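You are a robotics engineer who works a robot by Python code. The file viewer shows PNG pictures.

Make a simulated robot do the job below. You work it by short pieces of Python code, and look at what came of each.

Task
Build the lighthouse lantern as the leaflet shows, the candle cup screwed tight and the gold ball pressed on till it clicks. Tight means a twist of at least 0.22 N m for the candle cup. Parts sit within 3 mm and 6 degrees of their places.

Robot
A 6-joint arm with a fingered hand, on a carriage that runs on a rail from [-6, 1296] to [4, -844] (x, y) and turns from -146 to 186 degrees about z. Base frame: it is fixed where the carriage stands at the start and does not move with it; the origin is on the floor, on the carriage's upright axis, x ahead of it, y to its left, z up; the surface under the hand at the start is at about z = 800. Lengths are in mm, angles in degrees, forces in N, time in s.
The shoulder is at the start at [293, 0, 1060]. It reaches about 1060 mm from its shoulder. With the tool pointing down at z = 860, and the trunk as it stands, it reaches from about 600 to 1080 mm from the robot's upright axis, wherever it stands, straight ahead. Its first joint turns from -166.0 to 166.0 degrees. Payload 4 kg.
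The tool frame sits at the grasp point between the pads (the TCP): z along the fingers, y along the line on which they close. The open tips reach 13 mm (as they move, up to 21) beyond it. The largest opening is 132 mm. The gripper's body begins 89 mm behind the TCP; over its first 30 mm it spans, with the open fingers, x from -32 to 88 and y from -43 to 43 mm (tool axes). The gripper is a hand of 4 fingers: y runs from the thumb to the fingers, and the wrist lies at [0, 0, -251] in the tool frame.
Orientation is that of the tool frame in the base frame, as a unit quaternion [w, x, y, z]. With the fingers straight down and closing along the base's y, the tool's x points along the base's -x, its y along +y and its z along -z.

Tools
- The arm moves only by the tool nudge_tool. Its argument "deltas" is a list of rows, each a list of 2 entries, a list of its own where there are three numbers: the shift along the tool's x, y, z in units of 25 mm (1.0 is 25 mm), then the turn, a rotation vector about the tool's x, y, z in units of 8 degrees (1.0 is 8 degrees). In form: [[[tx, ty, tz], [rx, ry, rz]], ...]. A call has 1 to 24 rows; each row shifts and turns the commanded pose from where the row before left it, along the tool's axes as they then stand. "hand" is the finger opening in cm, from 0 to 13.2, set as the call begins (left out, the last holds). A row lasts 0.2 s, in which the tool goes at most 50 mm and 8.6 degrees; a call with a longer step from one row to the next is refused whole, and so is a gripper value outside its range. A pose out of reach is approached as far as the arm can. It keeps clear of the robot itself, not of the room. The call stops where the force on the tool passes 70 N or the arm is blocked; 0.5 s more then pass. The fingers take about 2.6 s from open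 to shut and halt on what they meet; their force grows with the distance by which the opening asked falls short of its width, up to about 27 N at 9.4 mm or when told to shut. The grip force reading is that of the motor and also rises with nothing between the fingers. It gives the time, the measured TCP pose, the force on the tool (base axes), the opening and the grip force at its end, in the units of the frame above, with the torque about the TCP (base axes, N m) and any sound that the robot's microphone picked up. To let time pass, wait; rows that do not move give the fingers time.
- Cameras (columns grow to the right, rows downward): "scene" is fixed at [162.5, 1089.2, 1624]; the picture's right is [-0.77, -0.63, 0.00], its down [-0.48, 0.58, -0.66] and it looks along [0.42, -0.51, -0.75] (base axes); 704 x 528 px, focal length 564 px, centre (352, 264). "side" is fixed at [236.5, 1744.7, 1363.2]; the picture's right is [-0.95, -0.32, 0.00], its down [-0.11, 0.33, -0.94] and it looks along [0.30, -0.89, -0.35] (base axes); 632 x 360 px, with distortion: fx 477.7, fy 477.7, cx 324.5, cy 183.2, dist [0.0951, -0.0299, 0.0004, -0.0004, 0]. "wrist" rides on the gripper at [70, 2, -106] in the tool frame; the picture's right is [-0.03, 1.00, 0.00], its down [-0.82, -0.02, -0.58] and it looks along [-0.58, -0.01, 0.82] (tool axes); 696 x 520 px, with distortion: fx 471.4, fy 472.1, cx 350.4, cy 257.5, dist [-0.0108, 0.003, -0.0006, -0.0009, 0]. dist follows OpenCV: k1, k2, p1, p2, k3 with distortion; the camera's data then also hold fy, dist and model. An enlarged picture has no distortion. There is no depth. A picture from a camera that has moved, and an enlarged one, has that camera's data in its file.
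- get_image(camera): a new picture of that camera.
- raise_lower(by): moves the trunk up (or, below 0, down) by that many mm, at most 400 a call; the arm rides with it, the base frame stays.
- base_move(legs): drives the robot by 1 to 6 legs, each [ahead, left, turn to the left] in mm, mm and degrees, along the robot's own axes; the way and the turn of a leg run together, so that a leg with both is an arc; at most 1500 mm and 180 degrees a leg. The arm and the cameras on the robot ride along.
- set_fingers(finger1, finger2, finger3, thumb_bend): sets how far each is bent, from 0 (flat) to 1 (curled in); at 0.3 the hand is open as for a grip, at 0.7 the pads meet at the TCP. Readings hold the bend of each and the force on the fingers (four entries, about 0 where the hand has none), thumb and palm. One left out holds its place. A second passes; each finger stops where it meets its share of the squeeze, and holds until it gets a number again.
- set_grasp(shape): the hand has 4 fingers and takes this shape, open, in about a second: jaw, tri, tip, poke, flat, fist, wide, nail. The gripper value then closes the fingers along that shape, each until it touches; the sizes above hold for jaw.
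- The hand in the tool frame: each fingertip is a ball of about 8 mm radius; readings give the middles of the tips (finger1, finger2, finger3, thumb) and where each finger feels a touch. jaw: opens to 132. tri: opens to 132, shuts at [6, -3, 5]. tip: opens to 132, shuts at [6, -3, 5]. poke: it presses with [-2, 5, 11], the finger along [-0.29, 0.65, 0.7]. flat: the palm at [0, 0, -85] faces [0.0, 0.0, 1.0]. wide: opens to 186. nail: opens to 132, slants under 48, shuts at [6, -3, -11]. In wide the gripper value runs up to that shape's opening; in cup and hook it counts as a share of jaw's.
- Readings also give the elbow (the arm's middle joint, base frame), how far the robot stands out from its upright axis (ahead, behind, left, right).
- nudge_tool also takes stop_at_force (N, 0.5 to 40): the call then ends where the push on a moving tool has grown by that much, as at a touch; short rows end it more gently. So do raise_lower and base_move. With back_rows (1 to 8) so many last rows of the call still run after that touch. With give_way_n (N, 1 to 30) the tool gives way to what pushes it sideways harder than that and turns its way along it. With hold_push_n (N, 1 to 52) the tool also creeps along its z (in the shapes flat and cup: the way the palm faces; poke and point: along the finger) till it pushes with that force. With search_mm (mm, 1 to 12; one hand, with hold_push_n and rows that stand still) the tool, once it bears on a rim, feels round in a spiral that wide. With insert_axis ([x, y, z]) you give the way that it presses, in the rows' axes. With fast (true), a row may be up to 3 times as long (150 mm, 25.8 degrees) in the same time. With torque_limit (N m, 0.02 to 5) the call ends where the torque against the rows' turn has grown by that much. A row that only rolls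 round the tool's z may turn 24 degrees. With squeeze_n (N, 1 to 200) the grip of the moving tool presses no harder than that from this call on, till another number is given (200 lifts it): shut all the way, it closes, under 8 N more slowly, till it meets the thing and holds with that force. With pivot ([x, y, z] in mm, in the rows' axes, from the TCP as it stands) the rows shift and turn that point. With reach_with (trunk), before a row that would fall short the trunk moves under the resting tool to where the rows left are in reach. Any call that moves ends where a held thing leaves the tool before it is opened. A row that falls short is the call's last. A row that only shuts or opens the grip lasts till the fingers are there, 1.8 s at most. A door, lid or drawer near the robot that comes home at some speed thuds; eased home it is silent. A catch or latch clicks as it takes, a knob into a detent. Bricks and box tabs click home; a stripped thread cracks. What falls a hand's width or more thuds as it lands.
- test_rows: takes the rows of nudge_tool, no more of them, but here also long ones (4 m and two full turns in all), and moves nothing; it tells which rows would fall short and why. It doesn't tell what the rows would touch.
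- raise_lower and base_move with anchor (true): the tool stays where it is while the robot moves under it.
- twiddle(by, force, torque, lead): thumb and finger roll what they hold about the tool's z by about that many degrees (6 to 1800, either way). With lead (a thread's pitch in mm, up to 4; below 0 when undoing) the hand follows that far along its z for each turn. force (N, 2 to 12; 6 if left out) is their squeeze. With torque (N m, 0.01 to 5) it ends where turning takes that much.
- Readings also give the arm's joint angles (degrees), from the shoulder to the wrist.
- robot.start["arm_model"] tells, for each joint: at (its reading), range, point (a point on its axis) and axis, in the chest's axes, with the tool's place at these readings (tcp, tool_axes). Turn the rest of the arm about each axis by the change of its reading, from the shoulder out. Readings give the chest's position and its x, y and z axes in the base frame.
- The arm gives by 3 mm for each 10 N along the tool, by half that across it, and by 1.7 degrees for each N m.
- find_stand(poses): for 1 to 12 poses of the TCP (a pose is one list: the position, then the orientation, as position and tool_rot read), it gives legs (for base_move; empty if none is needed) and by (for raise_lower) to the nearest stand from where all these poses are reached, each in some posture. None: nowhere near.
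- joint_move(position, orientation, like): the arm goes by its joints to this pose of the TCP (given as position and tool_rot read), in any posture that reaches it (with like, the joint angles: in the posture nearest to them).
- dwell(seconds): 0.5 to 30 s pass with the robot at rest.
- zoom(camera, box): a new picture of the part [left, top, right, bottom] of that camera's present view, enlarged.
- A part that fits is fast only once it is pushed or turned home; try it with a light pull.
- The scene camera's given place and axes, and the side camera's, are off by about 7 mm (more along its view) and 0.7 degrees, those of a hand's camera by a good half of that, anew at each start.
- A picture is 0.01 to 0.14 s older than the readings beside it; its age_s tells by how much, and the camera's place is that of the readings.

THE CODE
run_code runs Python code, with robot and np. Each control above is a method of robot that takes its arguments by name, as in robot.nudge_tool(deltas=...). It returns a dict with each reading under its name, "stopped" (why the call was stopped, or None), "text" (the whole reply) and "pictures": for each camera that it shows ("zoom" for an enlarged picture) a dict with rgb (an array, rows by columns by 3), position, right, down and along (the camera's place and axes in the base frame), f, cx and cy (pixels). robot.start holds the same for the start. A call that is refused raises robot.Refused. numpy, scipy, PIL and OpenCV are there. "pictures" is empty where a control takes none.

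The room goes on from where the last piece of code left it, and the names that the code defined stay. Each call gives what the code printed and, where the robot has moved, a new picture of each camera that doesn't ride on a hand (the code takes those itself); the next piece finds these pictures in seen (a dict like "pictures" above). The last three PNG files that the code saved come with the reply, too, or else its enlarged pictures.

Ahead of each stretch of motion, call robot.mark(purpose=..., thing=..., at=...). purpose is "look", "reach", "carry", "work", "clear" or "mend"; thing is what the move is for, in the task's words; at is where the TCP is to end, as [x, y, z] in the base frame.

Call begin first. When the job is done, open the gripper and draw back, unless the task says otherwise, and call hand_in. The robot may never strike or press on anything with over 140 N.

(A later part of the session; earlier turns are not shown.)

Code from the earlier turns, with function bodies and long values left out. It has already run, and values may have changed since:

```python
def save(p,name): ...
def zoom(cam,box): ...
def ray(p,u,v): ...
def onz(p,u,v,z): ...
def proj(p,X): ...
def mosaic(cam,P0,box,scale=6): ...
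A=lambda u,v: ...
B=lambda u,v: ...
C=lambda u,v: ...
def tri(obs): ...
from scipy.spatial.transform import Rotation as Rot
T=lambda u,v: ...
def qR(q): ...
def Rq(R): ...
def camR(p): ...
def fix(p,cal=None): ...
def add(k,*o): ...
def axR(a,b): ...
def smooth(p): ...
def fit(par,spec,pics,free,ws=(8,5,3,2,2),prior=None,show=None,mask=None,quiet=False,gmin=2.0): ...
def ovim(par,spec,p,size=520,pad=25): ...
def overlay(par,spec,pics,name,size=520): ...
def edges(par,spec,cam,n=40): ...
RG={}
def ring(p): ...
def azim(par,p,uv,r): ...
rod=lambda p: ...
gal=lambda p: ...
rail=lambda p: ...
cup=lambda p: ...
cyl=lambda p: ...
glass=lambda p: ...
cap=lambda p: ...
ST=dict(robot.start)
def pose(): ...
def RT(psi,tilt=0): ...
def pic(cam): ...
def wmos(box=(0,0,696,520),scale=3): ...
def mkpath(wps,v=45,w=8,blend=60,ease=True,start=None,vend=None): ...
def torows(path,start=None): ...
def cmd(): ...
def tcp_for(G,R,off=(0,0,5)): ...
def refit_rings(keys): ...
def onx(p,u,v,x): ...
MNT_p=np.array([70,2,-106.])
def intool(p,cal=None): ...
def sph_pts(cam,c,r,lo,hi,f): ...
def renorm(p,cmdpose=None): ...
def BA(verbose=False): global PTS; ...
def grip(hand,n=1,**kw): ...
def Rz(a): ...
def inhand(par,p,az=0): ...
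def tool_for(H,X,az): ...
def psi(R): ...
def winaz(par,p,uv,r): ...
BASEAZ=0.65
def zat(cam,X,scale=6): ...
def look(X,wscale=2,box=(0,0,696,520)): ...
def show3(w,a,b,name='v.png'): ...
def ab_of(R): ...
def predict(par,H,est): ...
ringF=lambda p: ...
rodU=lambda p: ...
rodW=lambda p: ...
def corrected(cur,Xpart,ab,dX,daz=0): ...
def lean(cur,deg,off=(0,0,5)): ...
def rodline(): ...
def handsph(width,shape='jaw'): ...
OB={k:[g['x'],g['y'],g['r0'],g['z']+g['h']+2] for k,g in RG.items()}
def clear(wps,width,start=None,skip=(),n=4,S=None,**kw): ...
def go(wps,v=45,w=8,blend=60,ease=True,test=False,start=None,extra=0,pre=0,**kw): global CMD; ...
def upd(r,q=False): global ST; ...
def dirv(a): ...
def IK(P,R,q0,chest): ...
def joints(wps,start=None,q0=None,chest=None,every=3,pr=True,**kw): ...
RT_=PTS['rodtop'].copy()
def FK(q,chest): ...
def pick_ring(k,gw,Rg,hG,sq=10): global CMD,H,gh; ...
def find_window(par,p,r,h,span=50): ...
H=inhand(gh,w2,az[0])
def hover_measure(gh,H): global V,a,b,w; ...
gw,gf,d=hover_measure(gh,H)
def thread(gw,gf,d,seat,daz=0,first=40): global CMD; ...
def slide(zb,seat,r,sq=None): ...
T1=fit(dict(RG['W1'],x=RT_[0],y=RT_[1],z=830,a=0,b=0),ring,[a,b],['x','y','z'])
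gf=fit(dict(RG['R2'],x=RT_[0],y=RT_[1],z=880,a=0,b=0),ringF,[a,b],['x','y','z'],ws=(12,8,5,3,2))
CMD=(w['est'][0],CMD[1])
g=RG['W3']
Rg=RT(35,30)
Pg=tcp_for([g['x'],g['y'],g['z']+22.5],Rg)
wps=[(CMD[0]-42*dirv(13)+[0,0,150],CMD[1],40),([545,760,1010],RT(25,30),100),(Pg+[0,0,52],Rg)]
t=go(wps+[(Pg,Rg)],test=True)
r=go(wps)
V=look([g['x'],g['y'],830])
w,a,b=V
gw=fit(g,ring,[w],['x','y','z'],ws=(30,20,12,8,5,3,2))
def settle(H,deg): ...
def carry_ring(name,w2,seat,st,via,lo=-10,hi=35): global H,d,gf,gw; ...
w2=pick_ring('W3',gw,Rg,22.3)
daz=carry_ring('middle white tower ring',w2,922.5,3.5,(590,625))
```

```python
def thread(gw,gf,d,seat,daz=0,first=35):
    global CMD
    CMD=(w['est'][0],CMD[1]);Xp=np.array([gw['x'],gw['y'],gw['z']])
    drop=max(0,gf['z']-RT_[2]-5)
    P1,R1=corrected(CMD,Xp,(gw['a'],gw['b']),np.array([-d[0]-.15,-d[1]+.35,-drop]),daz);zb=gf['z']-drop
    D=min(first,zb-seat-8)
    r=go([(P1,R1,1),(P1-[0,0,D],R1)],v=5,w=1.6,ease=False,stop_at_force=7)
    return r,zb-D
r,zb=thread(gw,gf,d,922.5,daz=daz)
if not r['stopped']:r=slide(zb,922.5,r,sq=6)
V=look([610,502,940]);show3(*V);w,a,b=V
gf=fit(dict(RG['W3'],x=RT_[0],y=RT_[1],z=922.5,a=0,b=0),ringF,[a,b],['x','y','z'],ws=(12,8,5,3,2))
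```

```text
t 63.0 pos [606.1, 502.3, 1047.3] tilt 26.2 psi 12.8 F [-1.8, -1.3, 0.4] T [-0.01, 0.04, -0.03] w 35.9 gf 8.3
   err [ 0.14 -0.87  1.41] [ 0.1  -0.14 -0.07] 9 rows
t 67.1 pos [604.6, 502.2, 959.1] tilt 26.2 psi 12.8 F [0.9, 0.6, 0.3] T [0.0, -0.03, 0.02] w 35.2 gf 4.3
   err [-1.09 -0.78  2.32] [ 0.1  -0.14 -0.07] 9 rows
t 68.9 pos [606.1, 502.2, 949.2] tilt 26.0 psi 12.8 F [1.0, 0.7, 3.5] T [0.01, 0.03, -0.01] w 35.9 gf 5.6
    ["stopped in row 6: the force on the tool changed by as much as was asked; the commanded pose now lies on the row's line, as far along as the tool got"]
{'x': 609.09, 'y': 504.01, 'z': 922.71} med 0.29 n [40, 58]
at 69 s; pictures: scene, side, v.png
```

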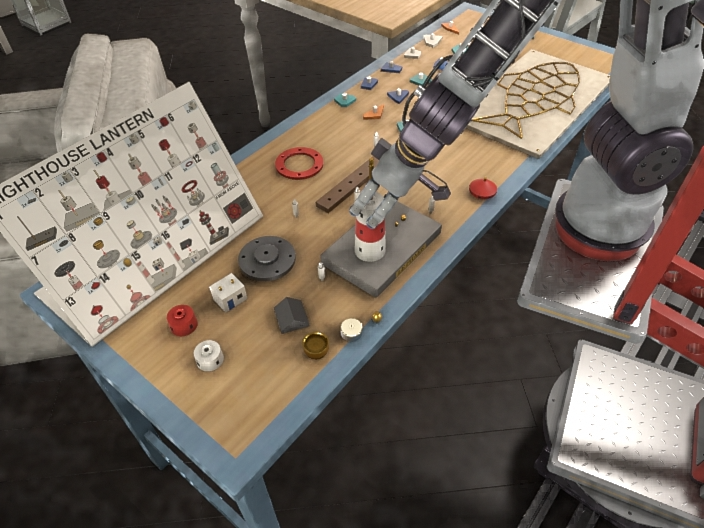

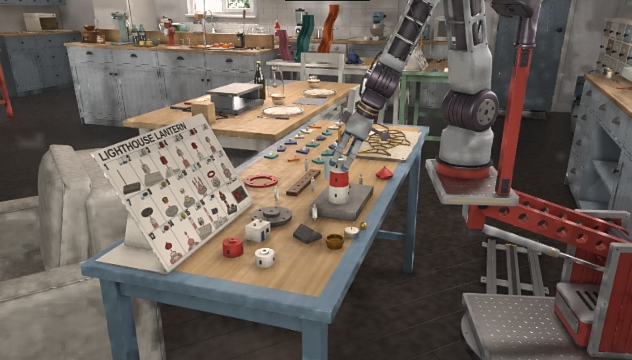

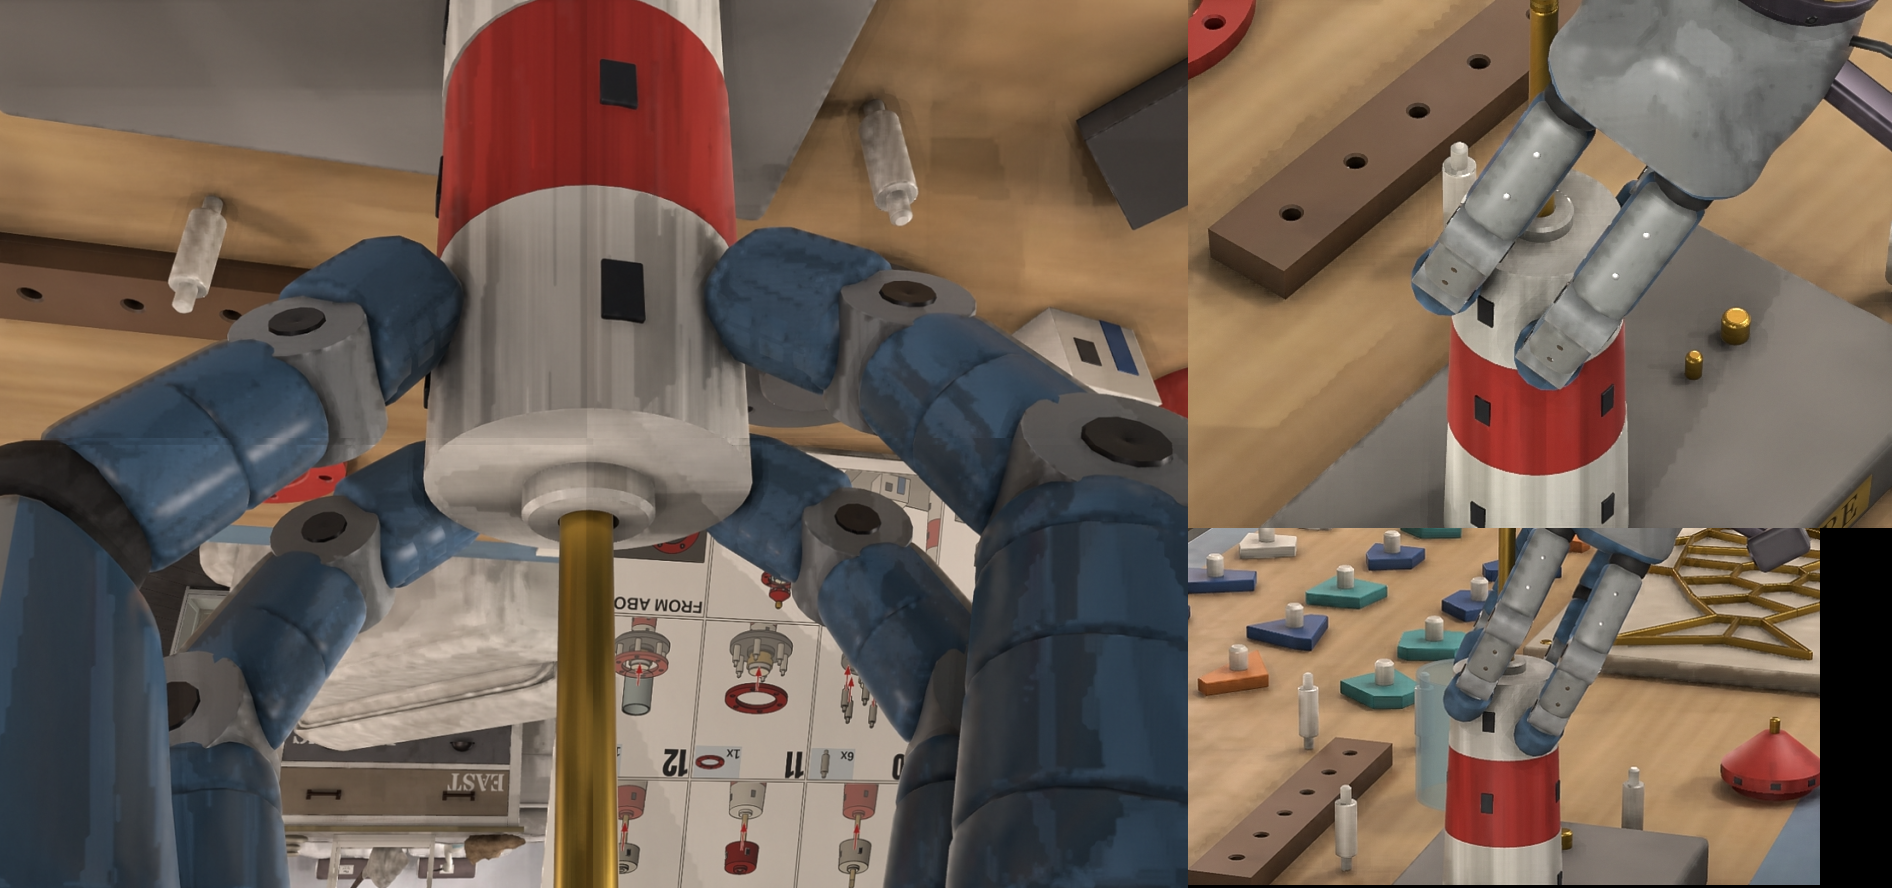

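```python
CMD=(w['est'][0],CMD[1]);OB.pop('W3');OB['W1']=[*RT_[:2],26,960]
g=RG['R4'];Rg=RT(20,14);Pg=tcp_for([g['x'],g['y'],g['z']+18.5],Rg)
wps=[(CMD[0]-20*dirv(13)+[0,0,145],CMD[1],25),([680,690,1040],RT(17,20),100),(Pg+[0,0,45],Rg)]
clear(wps+[(Pg,Rg)],64,n=5);t=go(wps+[(Pg,Rg)],test=True);print(t);joints(wps+[(Pg,Rg)])
assert 'every row' in t
robot.mark(purpose='clear',thing='middle white tower ring',at=wps[0][0].tolist())
r=grip(6.4)
robot.mark(purpose='reach',thing='small red tower ring',at=Pg.tolist())
r=go(wps)
V=look([g['x'],g['y'],830]);show3(*V);w,a,b=V
gw=fit(g,ring,[w],['x','y','z'],ws=(30,20,12,8,5,3,2));print(g['x'],g['y'],g['z'],w['est'][0])
```

```text
clear house (0.9, [771.0, 837.0, 824.0], [18.0, -49.0, -27.0])
  clear table (4.2, [771.0, 837.0, 824.0], [18.0, 40.0, 5.0])
  clear W1 (6.4, [605.0, 502.0, 955.0], [-18.0, -40.0, 5.0])
  clear rodtop (7.8, [614.0, 554.0, 1079.0], [18.0, -40.0, 5.0])
  clear R4 (9.0, [771.0, 837.0, 824.0], [18.0, -40.0, 5.0])
16 rows: every row is in reach
 min [-40.  -6.   0.  57. -48.  22. -50.   0.] max [-36.  63.   0. 138. -10.  51.  -9.   0.] step [0. 3. 0. 5. 6. 3. 7.] end [-40.  63.   0.  57. -10.  49. -49.]
t 70.4 pos [606.2, 502.1, 948.7] tilt 26.1 psi 12.7 F [0.6, -0.9, -0.1] T [-0.01, -0.02, 0.04] w 63.1 gf 0.0
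    ['mean force: [0.36, -0.05, 0.95]']
    [0.1, 0.0, 0.1, 0.0, 0.0, 0.0] [[17.9, 40.1, 5.4], [-18.2, 39.5, 4.8], [-18.2, -38.6, 4.9], [18.6, -39.3, 4.5]]
t 73.8 pos [772.5, 835.8, 868.5] tilt 14.0 psi 19.8 F [1.0, 0.6, -0.1] T [0.01, 0.0, -0.02] w 63.4 gf 0.1
   err [ 1.26 -1.63 -0.45] [-0.    0.01 -0.16] 15 rows
{'x': 771.54, 'y': 838.39, 'z': 801.79} med 0.2 n [117]
772.3730897940192 837.8456559823793 800.5961634117853 [772.74 836.28 867.8 ]
at 74 s; pictures: scene, side, v.png
```

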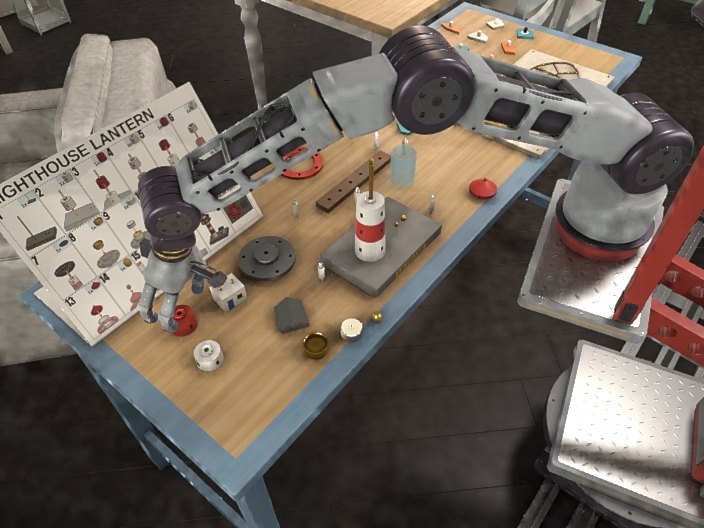

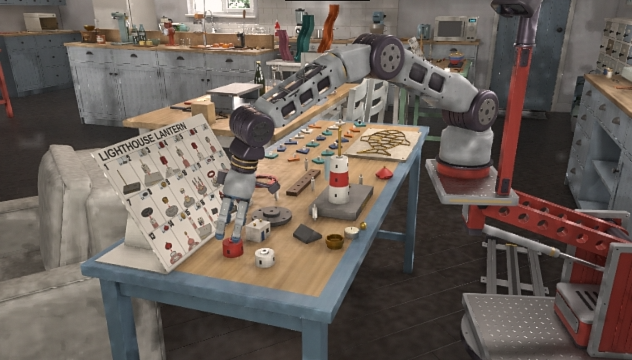

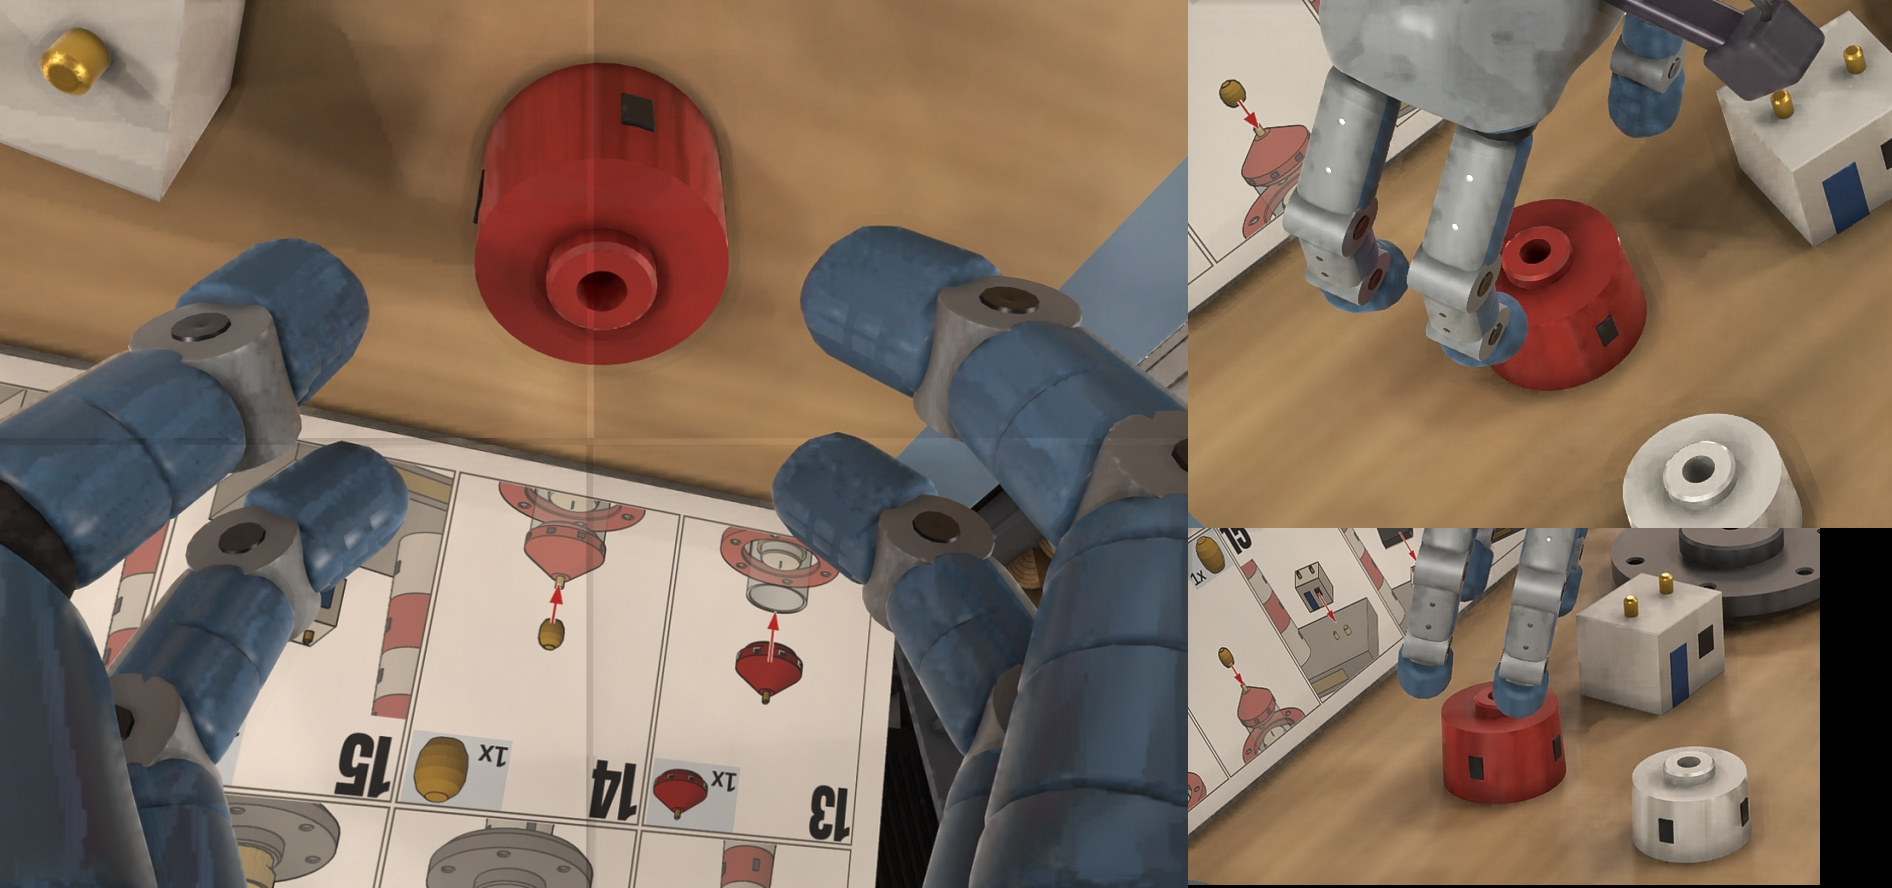

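```python
def pick_ring(k,gw,Rg,hG,sq=10,hand=None):
    global CMD,H,gh
    CMD=(w['est'][0],CMD[1]);Pg=tcp_for([gw['x'],gw['y'],gw['z']+hG],Rg)
    go([(Pg,Rg)],v=18,**({} if hand is None else {'hand':hand}));grip(0,squeeze_n=sq)
    w2=renorm(wmos(scale=2),CMD);w2['wk']=1.5
    gh=fit(dict(gw),ring,[w2],['x','y','z','a','b'],ws=(20,12,8,5,3,2),show='o.png')
    CMD=(w2['est'][0],CMD[1]);return w2
w2=pick_ring('R4',gw,Rg,18.5,hand=5.4)
daz=carry_ring('small red tower ring',w2,959.6,2.0,(660,615));print(daz)
```

```text
t 75.1 pos [769.2, 838.1, 825.4] tilt 14.0 psi 19.8 F [0.2, -0.1, -0.1] T [0.02, -0.04, 0.0] w 54.5 gf 0.0
   err [-1.2   0.13  0.26] [-0.11 -0.01 -0.18] 5 rows
t 76.6 pos [769.4, 838.3, 825.6] tilt 14.0 psi 19.8 F [-0.7, 0.1, -0.2] T [0.0, -0.02, -0.05] w 31.4 gf 10.0
    ['mean force: [0.18, 0.09, -0.2]']
    [5.9, 6.8, 6.5, 0.0, 5.7, 0.0] [[16.9, 23.0, 4.7], [-18.5, 22.8, 5.5], [-18.0, -20.9, 4.2], [18.8, -21.7, 4.3]]
{'x': 772.14, 'y': 838.89, 'z': 802.65, 'a': 0.11, 'b': -0.91} med 0.18 n [112]
(-176.953677462702, 0.7)
[ 607.6   501.91 1085.4 ] 17.408451495593773
14 rows: every row is in reach
 min [-40.   3.   0.  56. -10.  34. -58.   0.] max [-30.  61.   0. 128.  -7.  55. -50.   0.] step [1. 3. 0. 4. 1. 3. 1.] end [-30.   9.   0. 128.  -9.  34. -56.]
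t 79.9 pos [605.0, 500.3, 1085.4] tilt 11.2 psi 17.6 F [0.7, -0.7, -0.3] T [0.01, 0.01, -0.02] w 31.0 gf 9.7
   err [-2.6  -1.61  0.  ] [ 0.17 -0.08  0.18] 14 rows
{'x': 607.34, 'y': 501.04, 'z': 1062.66, 'a': -0.08, 'b': 1.21} med 0.2 n [106]
{'x': 604.81, 'y': 502.45, 'z': 1064.22} med 0.31 n [61, 30]
{'x': 605.76, 'y': 501.45, 'z': 1063.82, 'a': -0.99, 'b': 0.07} med 0.45 n [62, 50]
{'x': 610.05, 'y': 502.07} med 0.36 n [24, 24]
{'x': 677.5, 'y': 526.05} med 0.08 n [14]
offset fixed [-5.24  0.38] wrist [-70.16 -25.02] -> [-5.98 -4.21]
(-179.6384509050685, 0.94)
0.28845090506851534
at 80 s; pictures: scene, side, v.png, o.png
```

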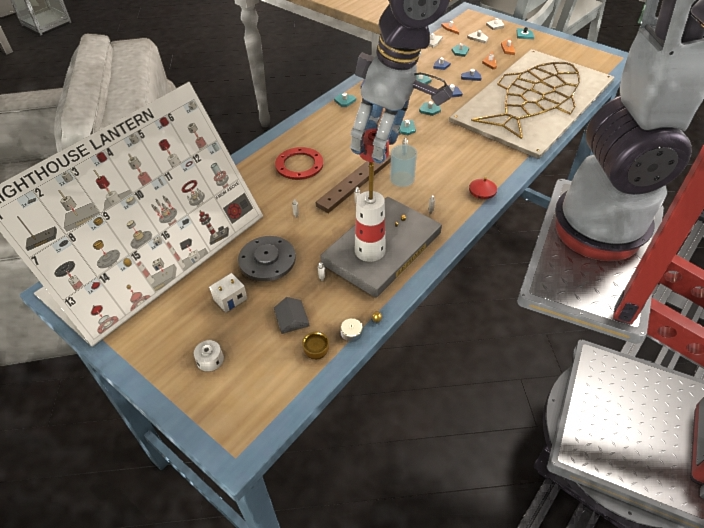

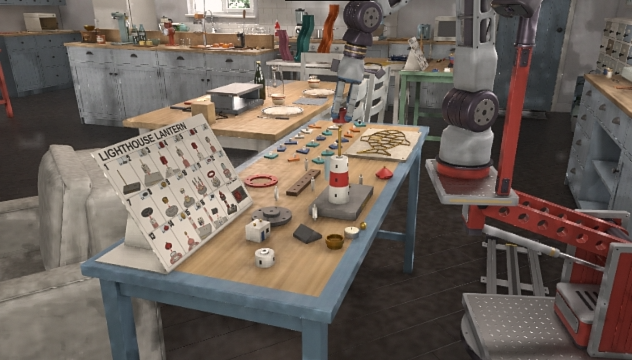

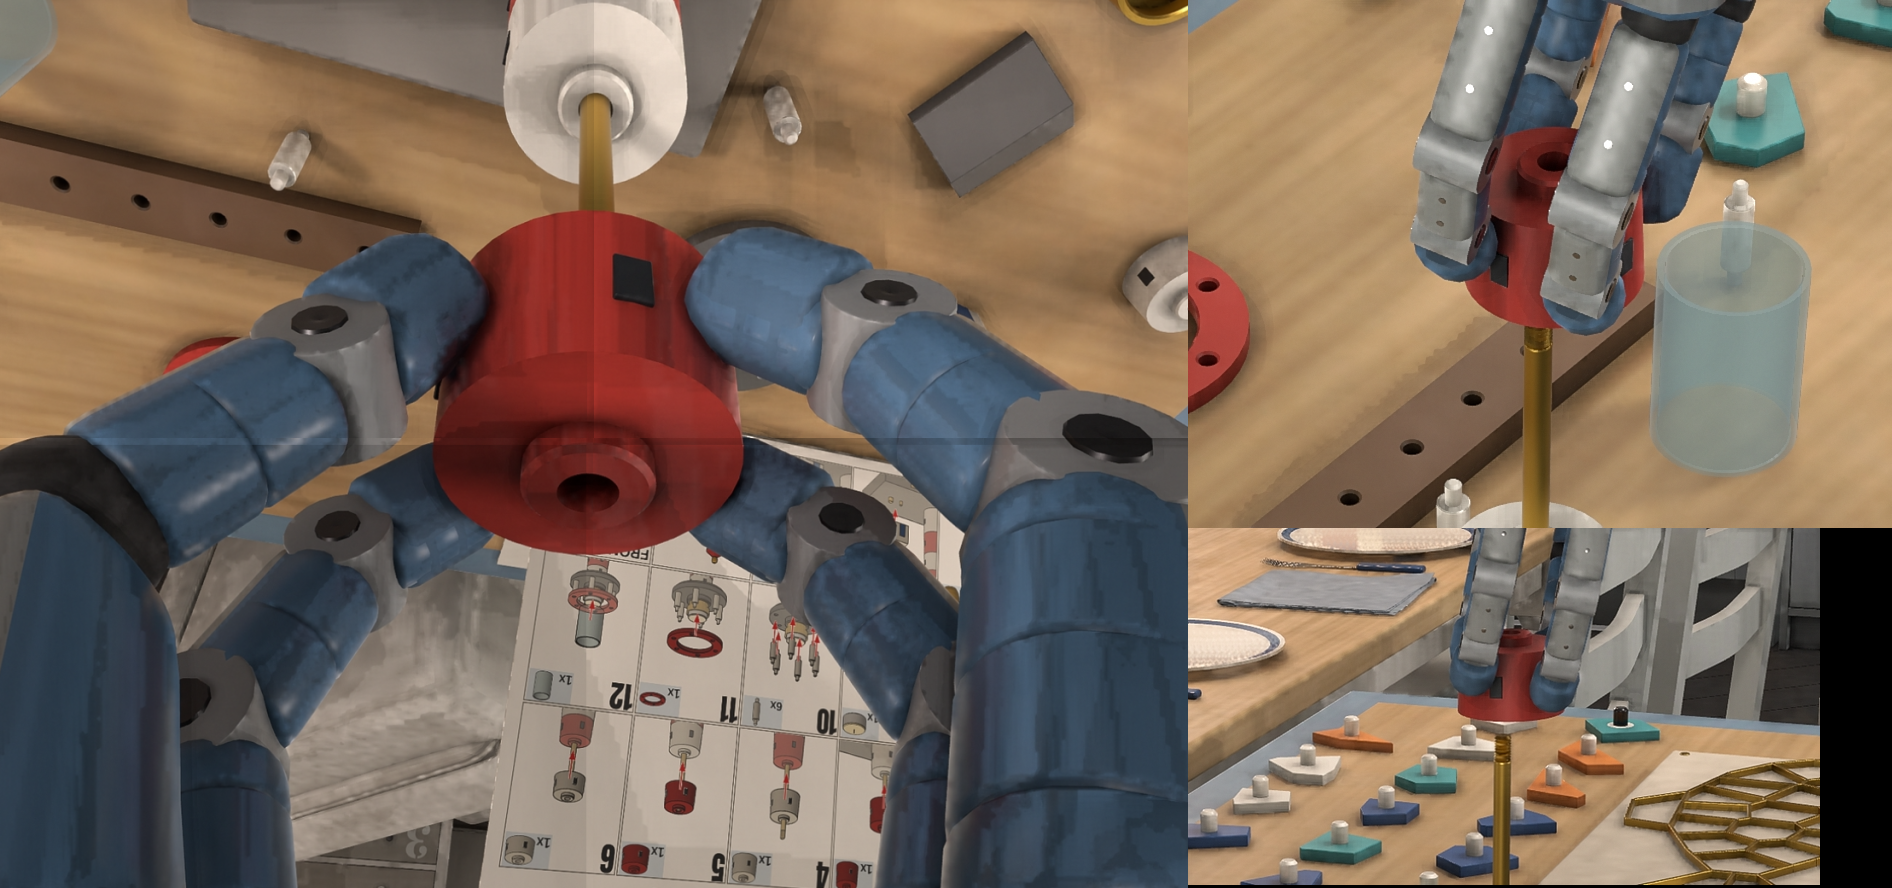

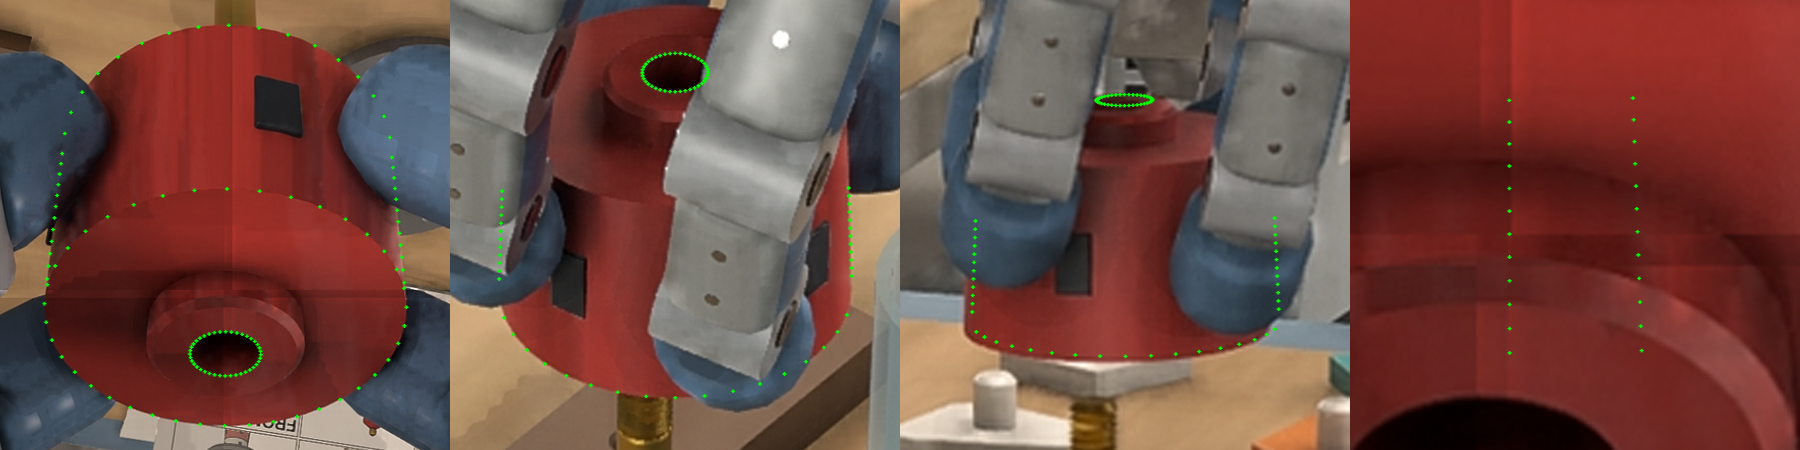

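```python
top=lambda p:[('c',p['h'],p['r1'],'all'),('c',p['h']+5,9.0,'front')]
topo=lambda p:[('c',p['h'],p['r1'],(-150,150))]
tw=fit(dict(RG['W3'],x=RT_[0],y=RT_[1],z=922.6,a=0,b=0),topo,[w],['x','y','z'],ws=(20,12,8,5,3,2))
rodW2=lambda p:[('s',-78,p['r'],-45,p['r'])]
rw=fit(dict(x=tw['x'],y=tw['y'],z=RT_[2],r=3.95),rodW2,[w],['x','y'],ws=(8,5,3,2),prior={'x':.5})
ringF2=lambda p:[('c',0,p['r0'],(-85,85)),('s',0,p['r0'],6,p['r0']-.3),('c',p['h']+5,4.45,'all')]
gf=fit(dict(gw,x=605.8,y=501.5,z=1063.8),ringF2,[a,b],['x','y','z'],ws=(5,3,2))
a2,b2=zat('scene',[610,502,945]),zat('side',[610,502,945])
tf=fit(dict(RG['W3'],x=RT_[0],y=RT_[1],z=922.6,a=0,b=0),ring,[a2,b2],['x','y','z'])
save(np.hstack([ovim(tw,topo,w,450),ovim(gf,ringF2,a,450),ovim(gf,ringF2,b,450),ovim(rw,rodW2,w,450)]),'o.png')
print('wrist',gw['x']-tw['x'],gw['y']-tw['y'],gw['z']-tw['z'],'fixed',gf['x']-tf['x'],gf['y']-tf['y'],gf['z']-tf['z'])
```

```text
{'x': 611.09, 'y': 503.51, 'z': 922.51} med 0.12 n [32]
{'x': 611.12, 'y': 503.49} med 0.17 n [24]
{'x': 606.08, 'y': 501.02, 'z': 1062.9} med 0.38 n [66, 71]
{'x': 609.61, 'y': 503.65, 'z': 922.43} med 0.25 n [106, 113]
wrist -3.748289071814952 -2.469251136337732 140.1560890474666 fixed -3.5367729100512406 -2.6291581925992773 140.47489456273127
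at 80 s; pictures: o.png
```

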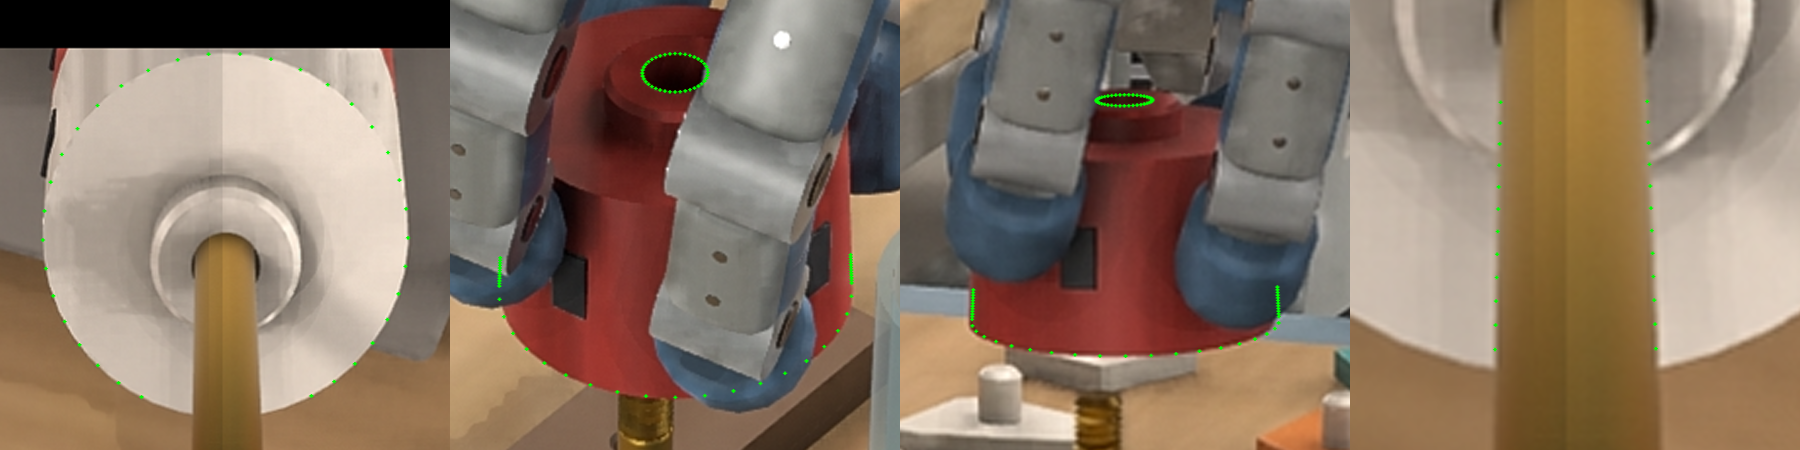

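```python
r,zb=thread(gw,gf,np.array([-3.75,-2.1]),959.4,daz=daz)
if not r['stopped']:r=slide(zb,959.4,r,sq=6)
V=look([610,502,975]);show3(*V);w,a,b=V
gf=fit(dict(RG['R4'],x=RT_[0],y=RT_[1],z=959.4,a=0,b=0),ringF,[a,b],['x','y','z'],ws=(8,5,3,2))
```

```text
t 81.6 pos [610.0, 504.5, 1068.0] tilt 12.2 psi 17.7 F [0.5, 0.3, 2.2] T [0.04, 0.02, 0.01] w 31.5 gf 9.4
    ["stopped in row 6: the force on the tool changed by as much as was asked; the commanded pose now lies on the row's line, as far along as the tool got"]
{'x': 609.75, 'y': 503.15, 'z': 958.93} med 0.63 n [39, 47]
at 82 s; pictures: scene, side, v.png
```

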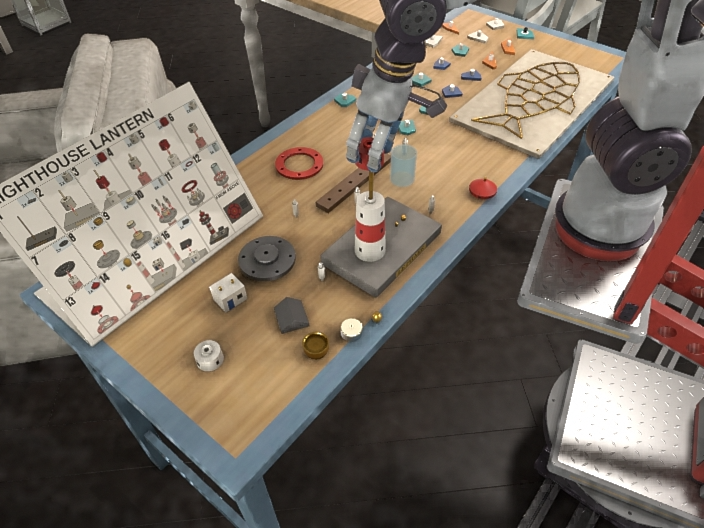

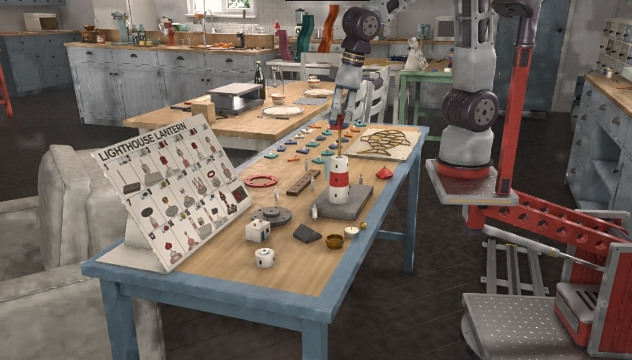

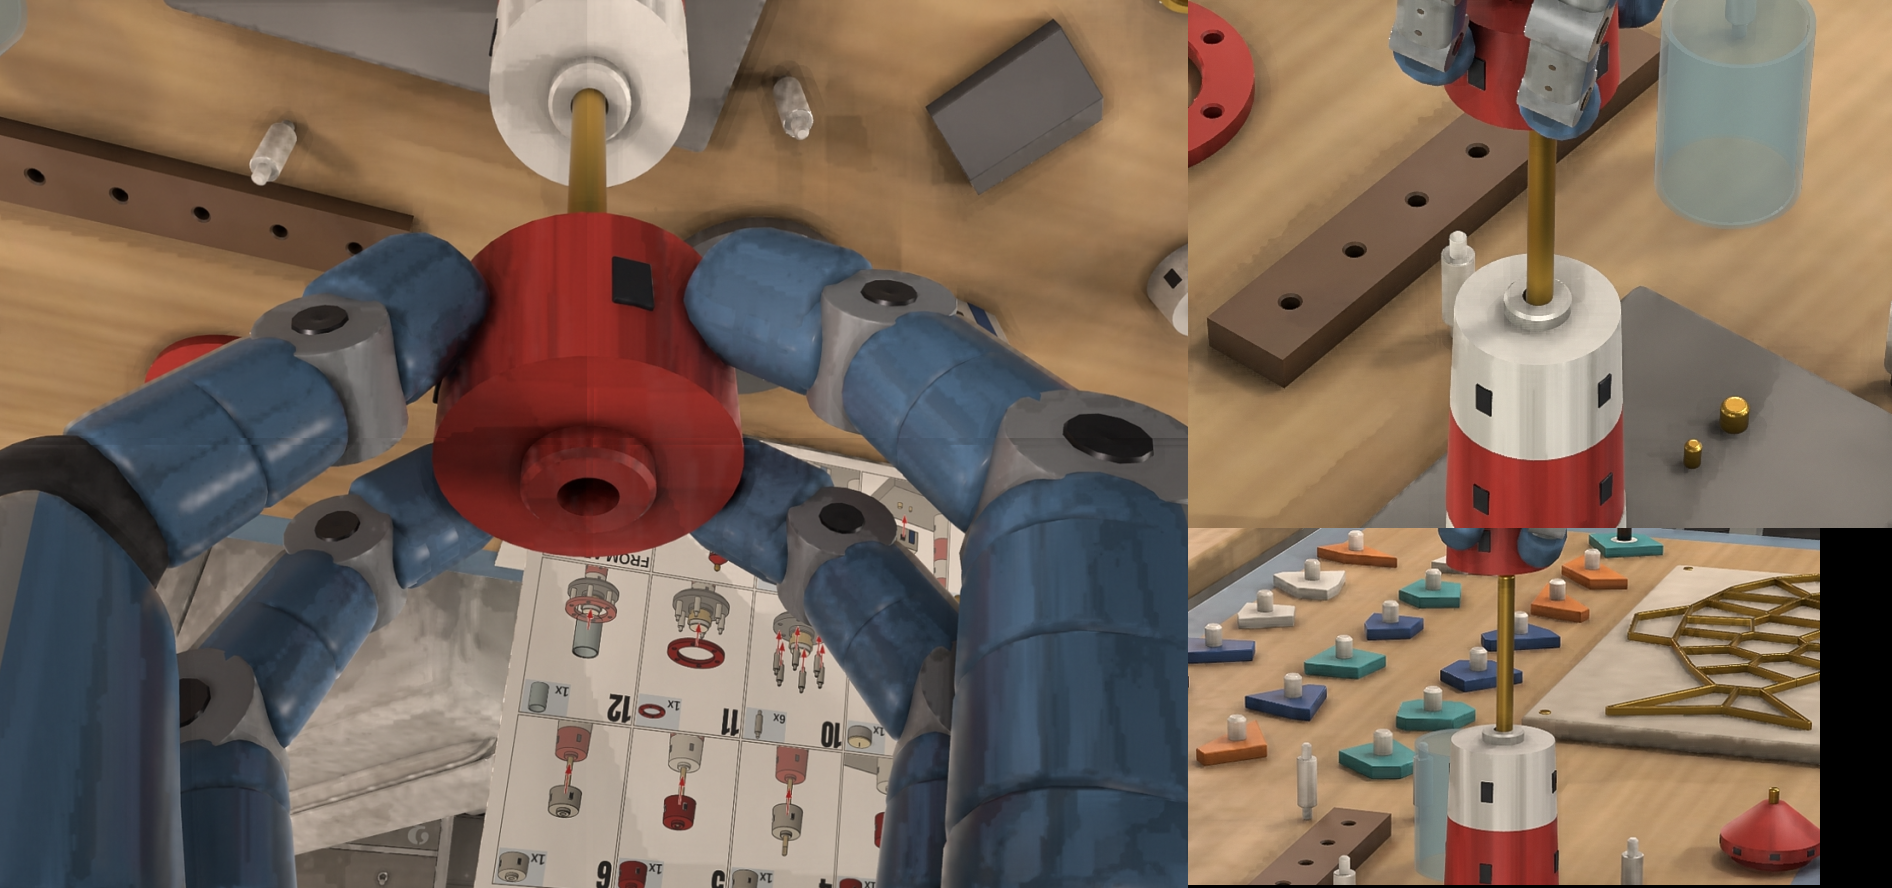

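```python
Hc=inhand(gw,dict(est=(np.array([606.2,501.0,1085.4]),CMD[1])))
g0=dict(gw,x=611,y=503.6,z=1045,a=0,b=0)
gw=fit(g0,ring,[w],['x','y','z','a','b'],ws=(20,12,8,5,3,2))
tw=fit(dict(RG['W3'],x=RT_[0],y=RT_[1],z=922.6,a=0,b=0),topo,[w],['x','y','z'],ws=(20,12,8,5,3,2))
rodW2=lambda p:[('s',-80,p['r'],-55,p['r'])]
rw=fit(dict(x=tw['x'],y=tw['y'],z=RT_[2],r=3.95),rodW2,[w],['x','y'],ws=(8,5,3,2),prior={'x':.5})
a,b=zat('scene',[610,502,1035]),zat('side',[610,502,1035])
gf=fit(dict(gw,x=610,y=503,z=1044.6),ringF2,[a,b],['x','y','z'],ws=(5,3,2))
rodU2=lambda p:[('s',-55,p['r'],-28,p['r'])]
rf=fit(dict(x=RT_[0],y=RT_[1],z=RT_[2],r=3.95),rodU2,[a,b],['x','y'])
for p in(a,b):
    f=fix(p);v=RT_-f['position'];n=np.array([-v[1],v[0]]);n/=np.linalg.norm(n)
    g1=fit(gf,ringF2,[p],['x','z'],ws=(3,2),quiet=True);r1=fit(rf,rodU2,[p],['x'],ws=(3,2),quiet=True)
    print(p['cam'],n,n@[g1['x']-r1['x'],g1['y']-r1['y']])
print('wrist',gw['x']-rw['x'],gw['y']-rw['y'])
save(np.hstack([ovim(gw,ring,w,600),ovim(gf,ringF2,a,600,pad=45),ovim(gf,ringF2,b,600,pad=45)]),'o.png')
```

```text
{'x': 611.91, 'y': 505.19, 'z': 1045.92, 'a': -0.6, 'b': 0.51} med 0.3 n [106]
{'x': 609.42, 'y': 503.9, 'z': 922.72} med 0.04 n [26]
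{'x': 609.47, 'y': 503.78} med 0.17 n [24]
{'x': 608.75, 'y': 504.46, 'z': 1045.95} med 0.54 n [35, 52]
{'x': 609.87, 'y': 502.35} med 0.25 n [24, 24]
scene [0.79 0.61] 0.3950888139716542
side [0.96 0.29] -0.2186689523622966
wrist 2.4417303819452627 1.4097879156014983
at 82 s; pictures: o.png
```

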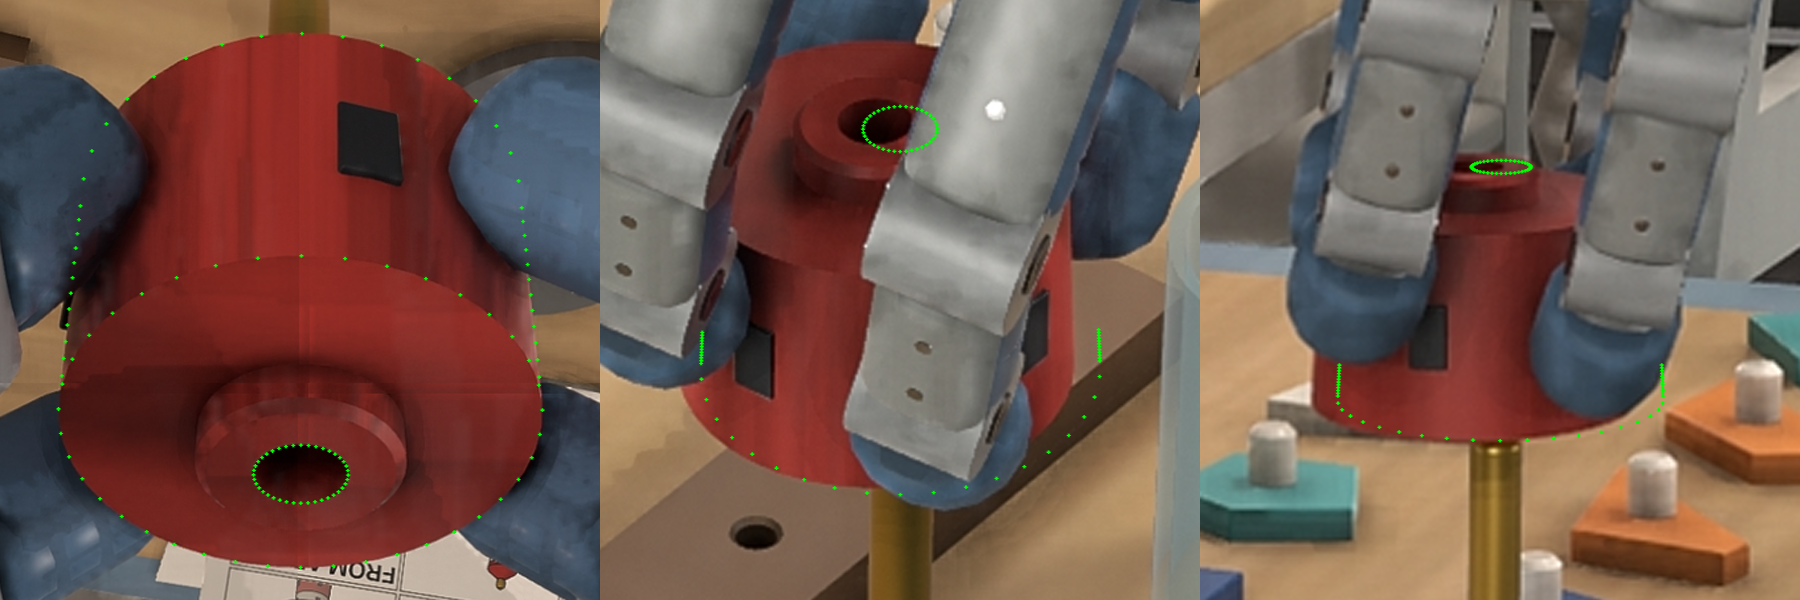

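```python
print(w['est'][0],w['tcp'][0],w['raw'][0]-w['est'][1]@MNT_p,FK(ST['joint angles'],np.array(ST['chest position']))[0])
gf=fit(dict(gw,x=612,y=504,z=1045.5),ringF2,[a,b],['x','y','z'],ws=(8,5,3,2));print(gf['x']-rf['x'],gf['y']-rf['y'])
Xp=np.array([gw['x'],gw['y'],gw['z']]);CMD=(w['est'][0],CMD[1])
P1,R1=corrected(CMD,Xp,(-0.3,0.3),np.array([-2.4,-1.4,1.0]))
r=go([(P1,R1)],v=3,ease=False)
def remeasure():
    global w,a,b,gw,gf,tw
    w,a,b=look([610,502,1035])
    gw=fit(dict(gw,x=610,y=503.5),ring,[w],['x','y','z','a','b'],ws=(20,12,8,5,3,2))
    tw=fit(tw,topo,[w],['x','y','z'],ws=(20,12,8,5,3,2))
    gf=fit(dict(gw,x=gw['x']-tw['x']+609.6,y=gw['y']-tw['y']+503.3),ringF2,[a,b],['x','y','z'],ws=(8,5,3,2))
    print('wrist',gw['x']-tw['x'],gw['y']-tw['y'],'fixed',gf['x']-rf['x'],gf['y']-rf['y'])
    print(w['est'][0],w['tcp'][0],w['raw'][0]-w['est'][1]@MNT_p,FK(ST['joint angles'],np.array(ST['chest position']))[0])
    save(np.hstack([ovim(gw,ring,w,600),ovim(gf,ringF2,a,600,pad=45),ovim(gf,ringF2,b,600,pad=45)]),'o.png')
remeasure()
```

```text
[ 610.2   504.73 1067.84] [ 610.   504.5 1068. ] [ 610.6   505.18 1067.51] [ 610.17  504.83 1068.93]
{'x': 612.23, 'y': 505.05, 'z': 1045.78} med 0.28 n [67, 69]
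2.3602832596139933 2.6931274506206933
t 82.5 pos [607.0, 501.4, 1069.0] tilt 12.7 psi 17.4 F [0.4, -0.3, -0.8] T [-0.03, 0.0, -0.01] w 30.8 gf 10.8
   err [-0.69 -1.81  0.18] [-0.08 -0.07 -0.33] 2 rows
{'x': 609.64, 'y': 502.96, 'z': 1046.45, 'a': -0.24, 'b': 0.49} med 0.29 n [107]
{'x': 609.92, 'y': 503.63, 'z': 922.3} med 0.07 n [29]
{'x': 609.38, 'y': 503.25, 'z': 1046.89} med 0.4 n [66, 73]
wrist -0.2817117023130322 -0.6721718542041799 fixed -0.4868978122323142 0.8954630456740915
[ 607.67  502.47 1068.67] [ 607.   501.4 1069. ] [ 608.34  502.8  1068.2 ] [ 606.94  503.04 1070.11]
at 83 s; pictures: scene, side, o.png
```

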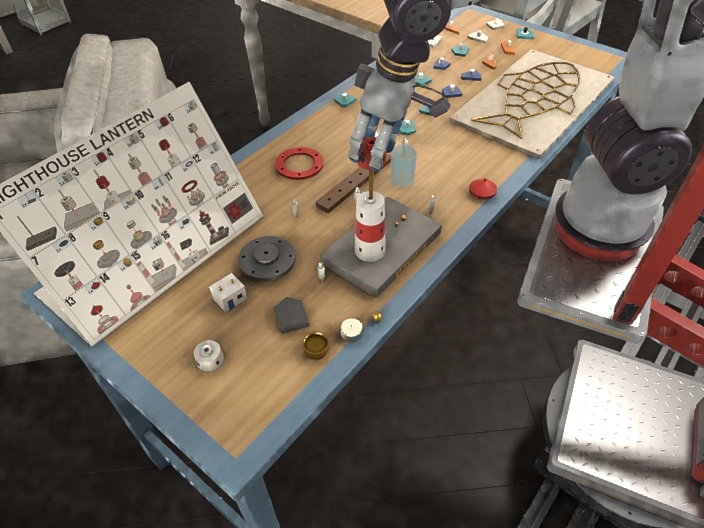

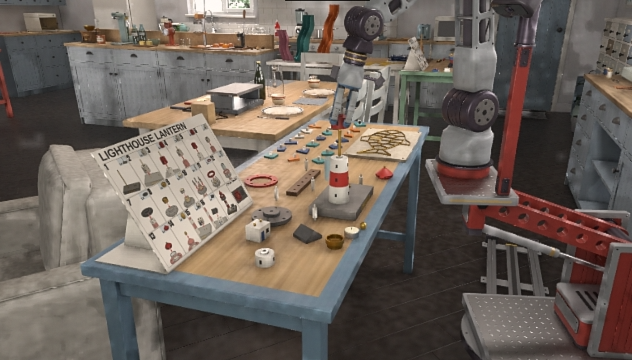

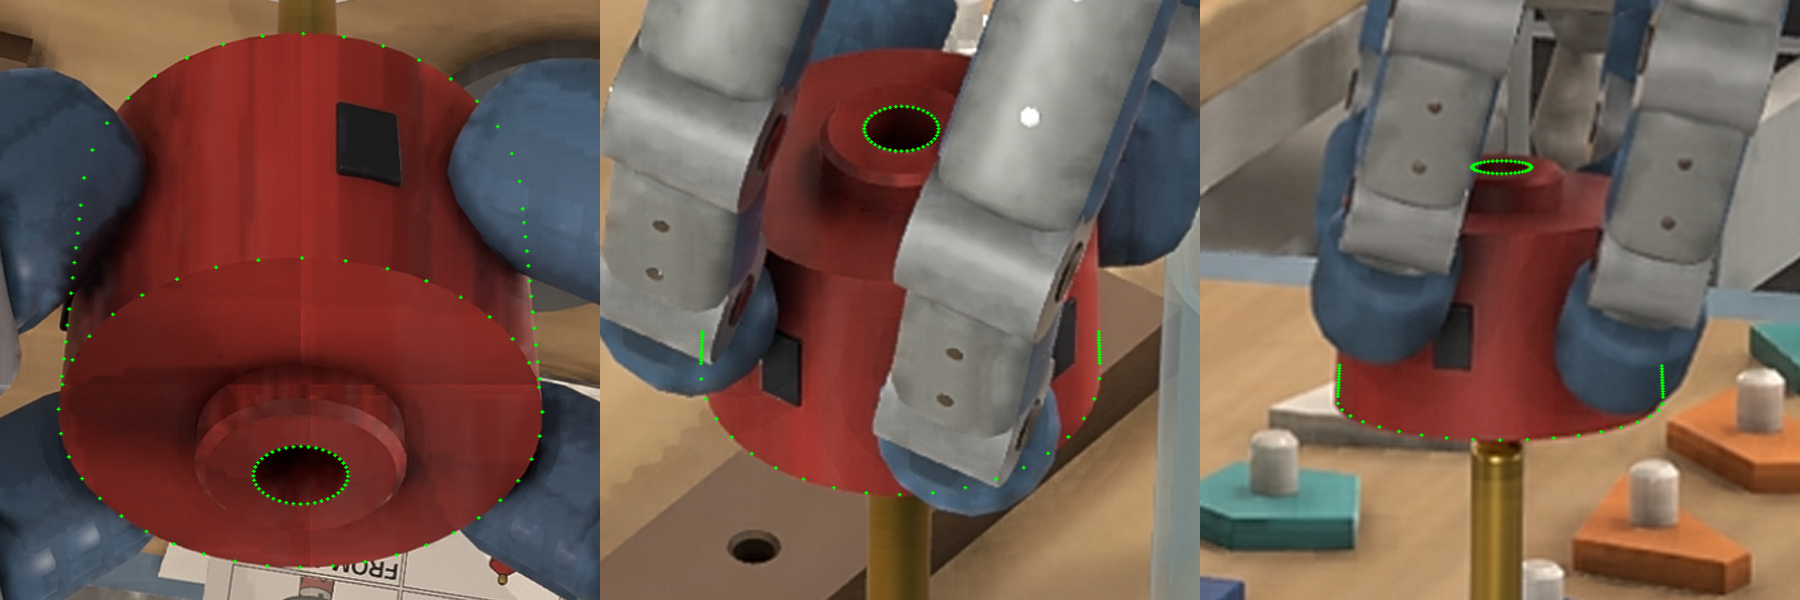

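```python
r=go([(CMD[0]+[0.2,0.2,-2],CMD[1],1),(CMD[0]+[0.2,0.2,-25],CMD[1])],v=4,ease=False,stop_at_force=7)
if not r['stopped']:r=slide(gf['z']-25,959.4,r,sq=6)
V=look([610,502,975]);show3(*V);w,a,b=V
gf=fit(dict(RG['R4'],x=609.6,y=503.3,z=959.4,a=0,b=0),ringF2,[a,b],['x','y','z'],ws=(8,5,3,2))
```

```text
t 84.3 pos [606.6, 502.5, 1054.7] tilt 12.4 psi 17.6 F [-2.7, -1.5, 0.1] T [-0.05, 0.05, -0.01] w 30.8 gf 9.6
    ["stopped in row 6: the force on the tool changed by as much as was asked; the commanded pose now lies on the row's line, as far along as the tool got"]
{'x': 609.9, 'y': 503.21, 'z': 958.95} med 0.47 n [43, 52]
at 84 s; pictures: scene, side, v.png
```

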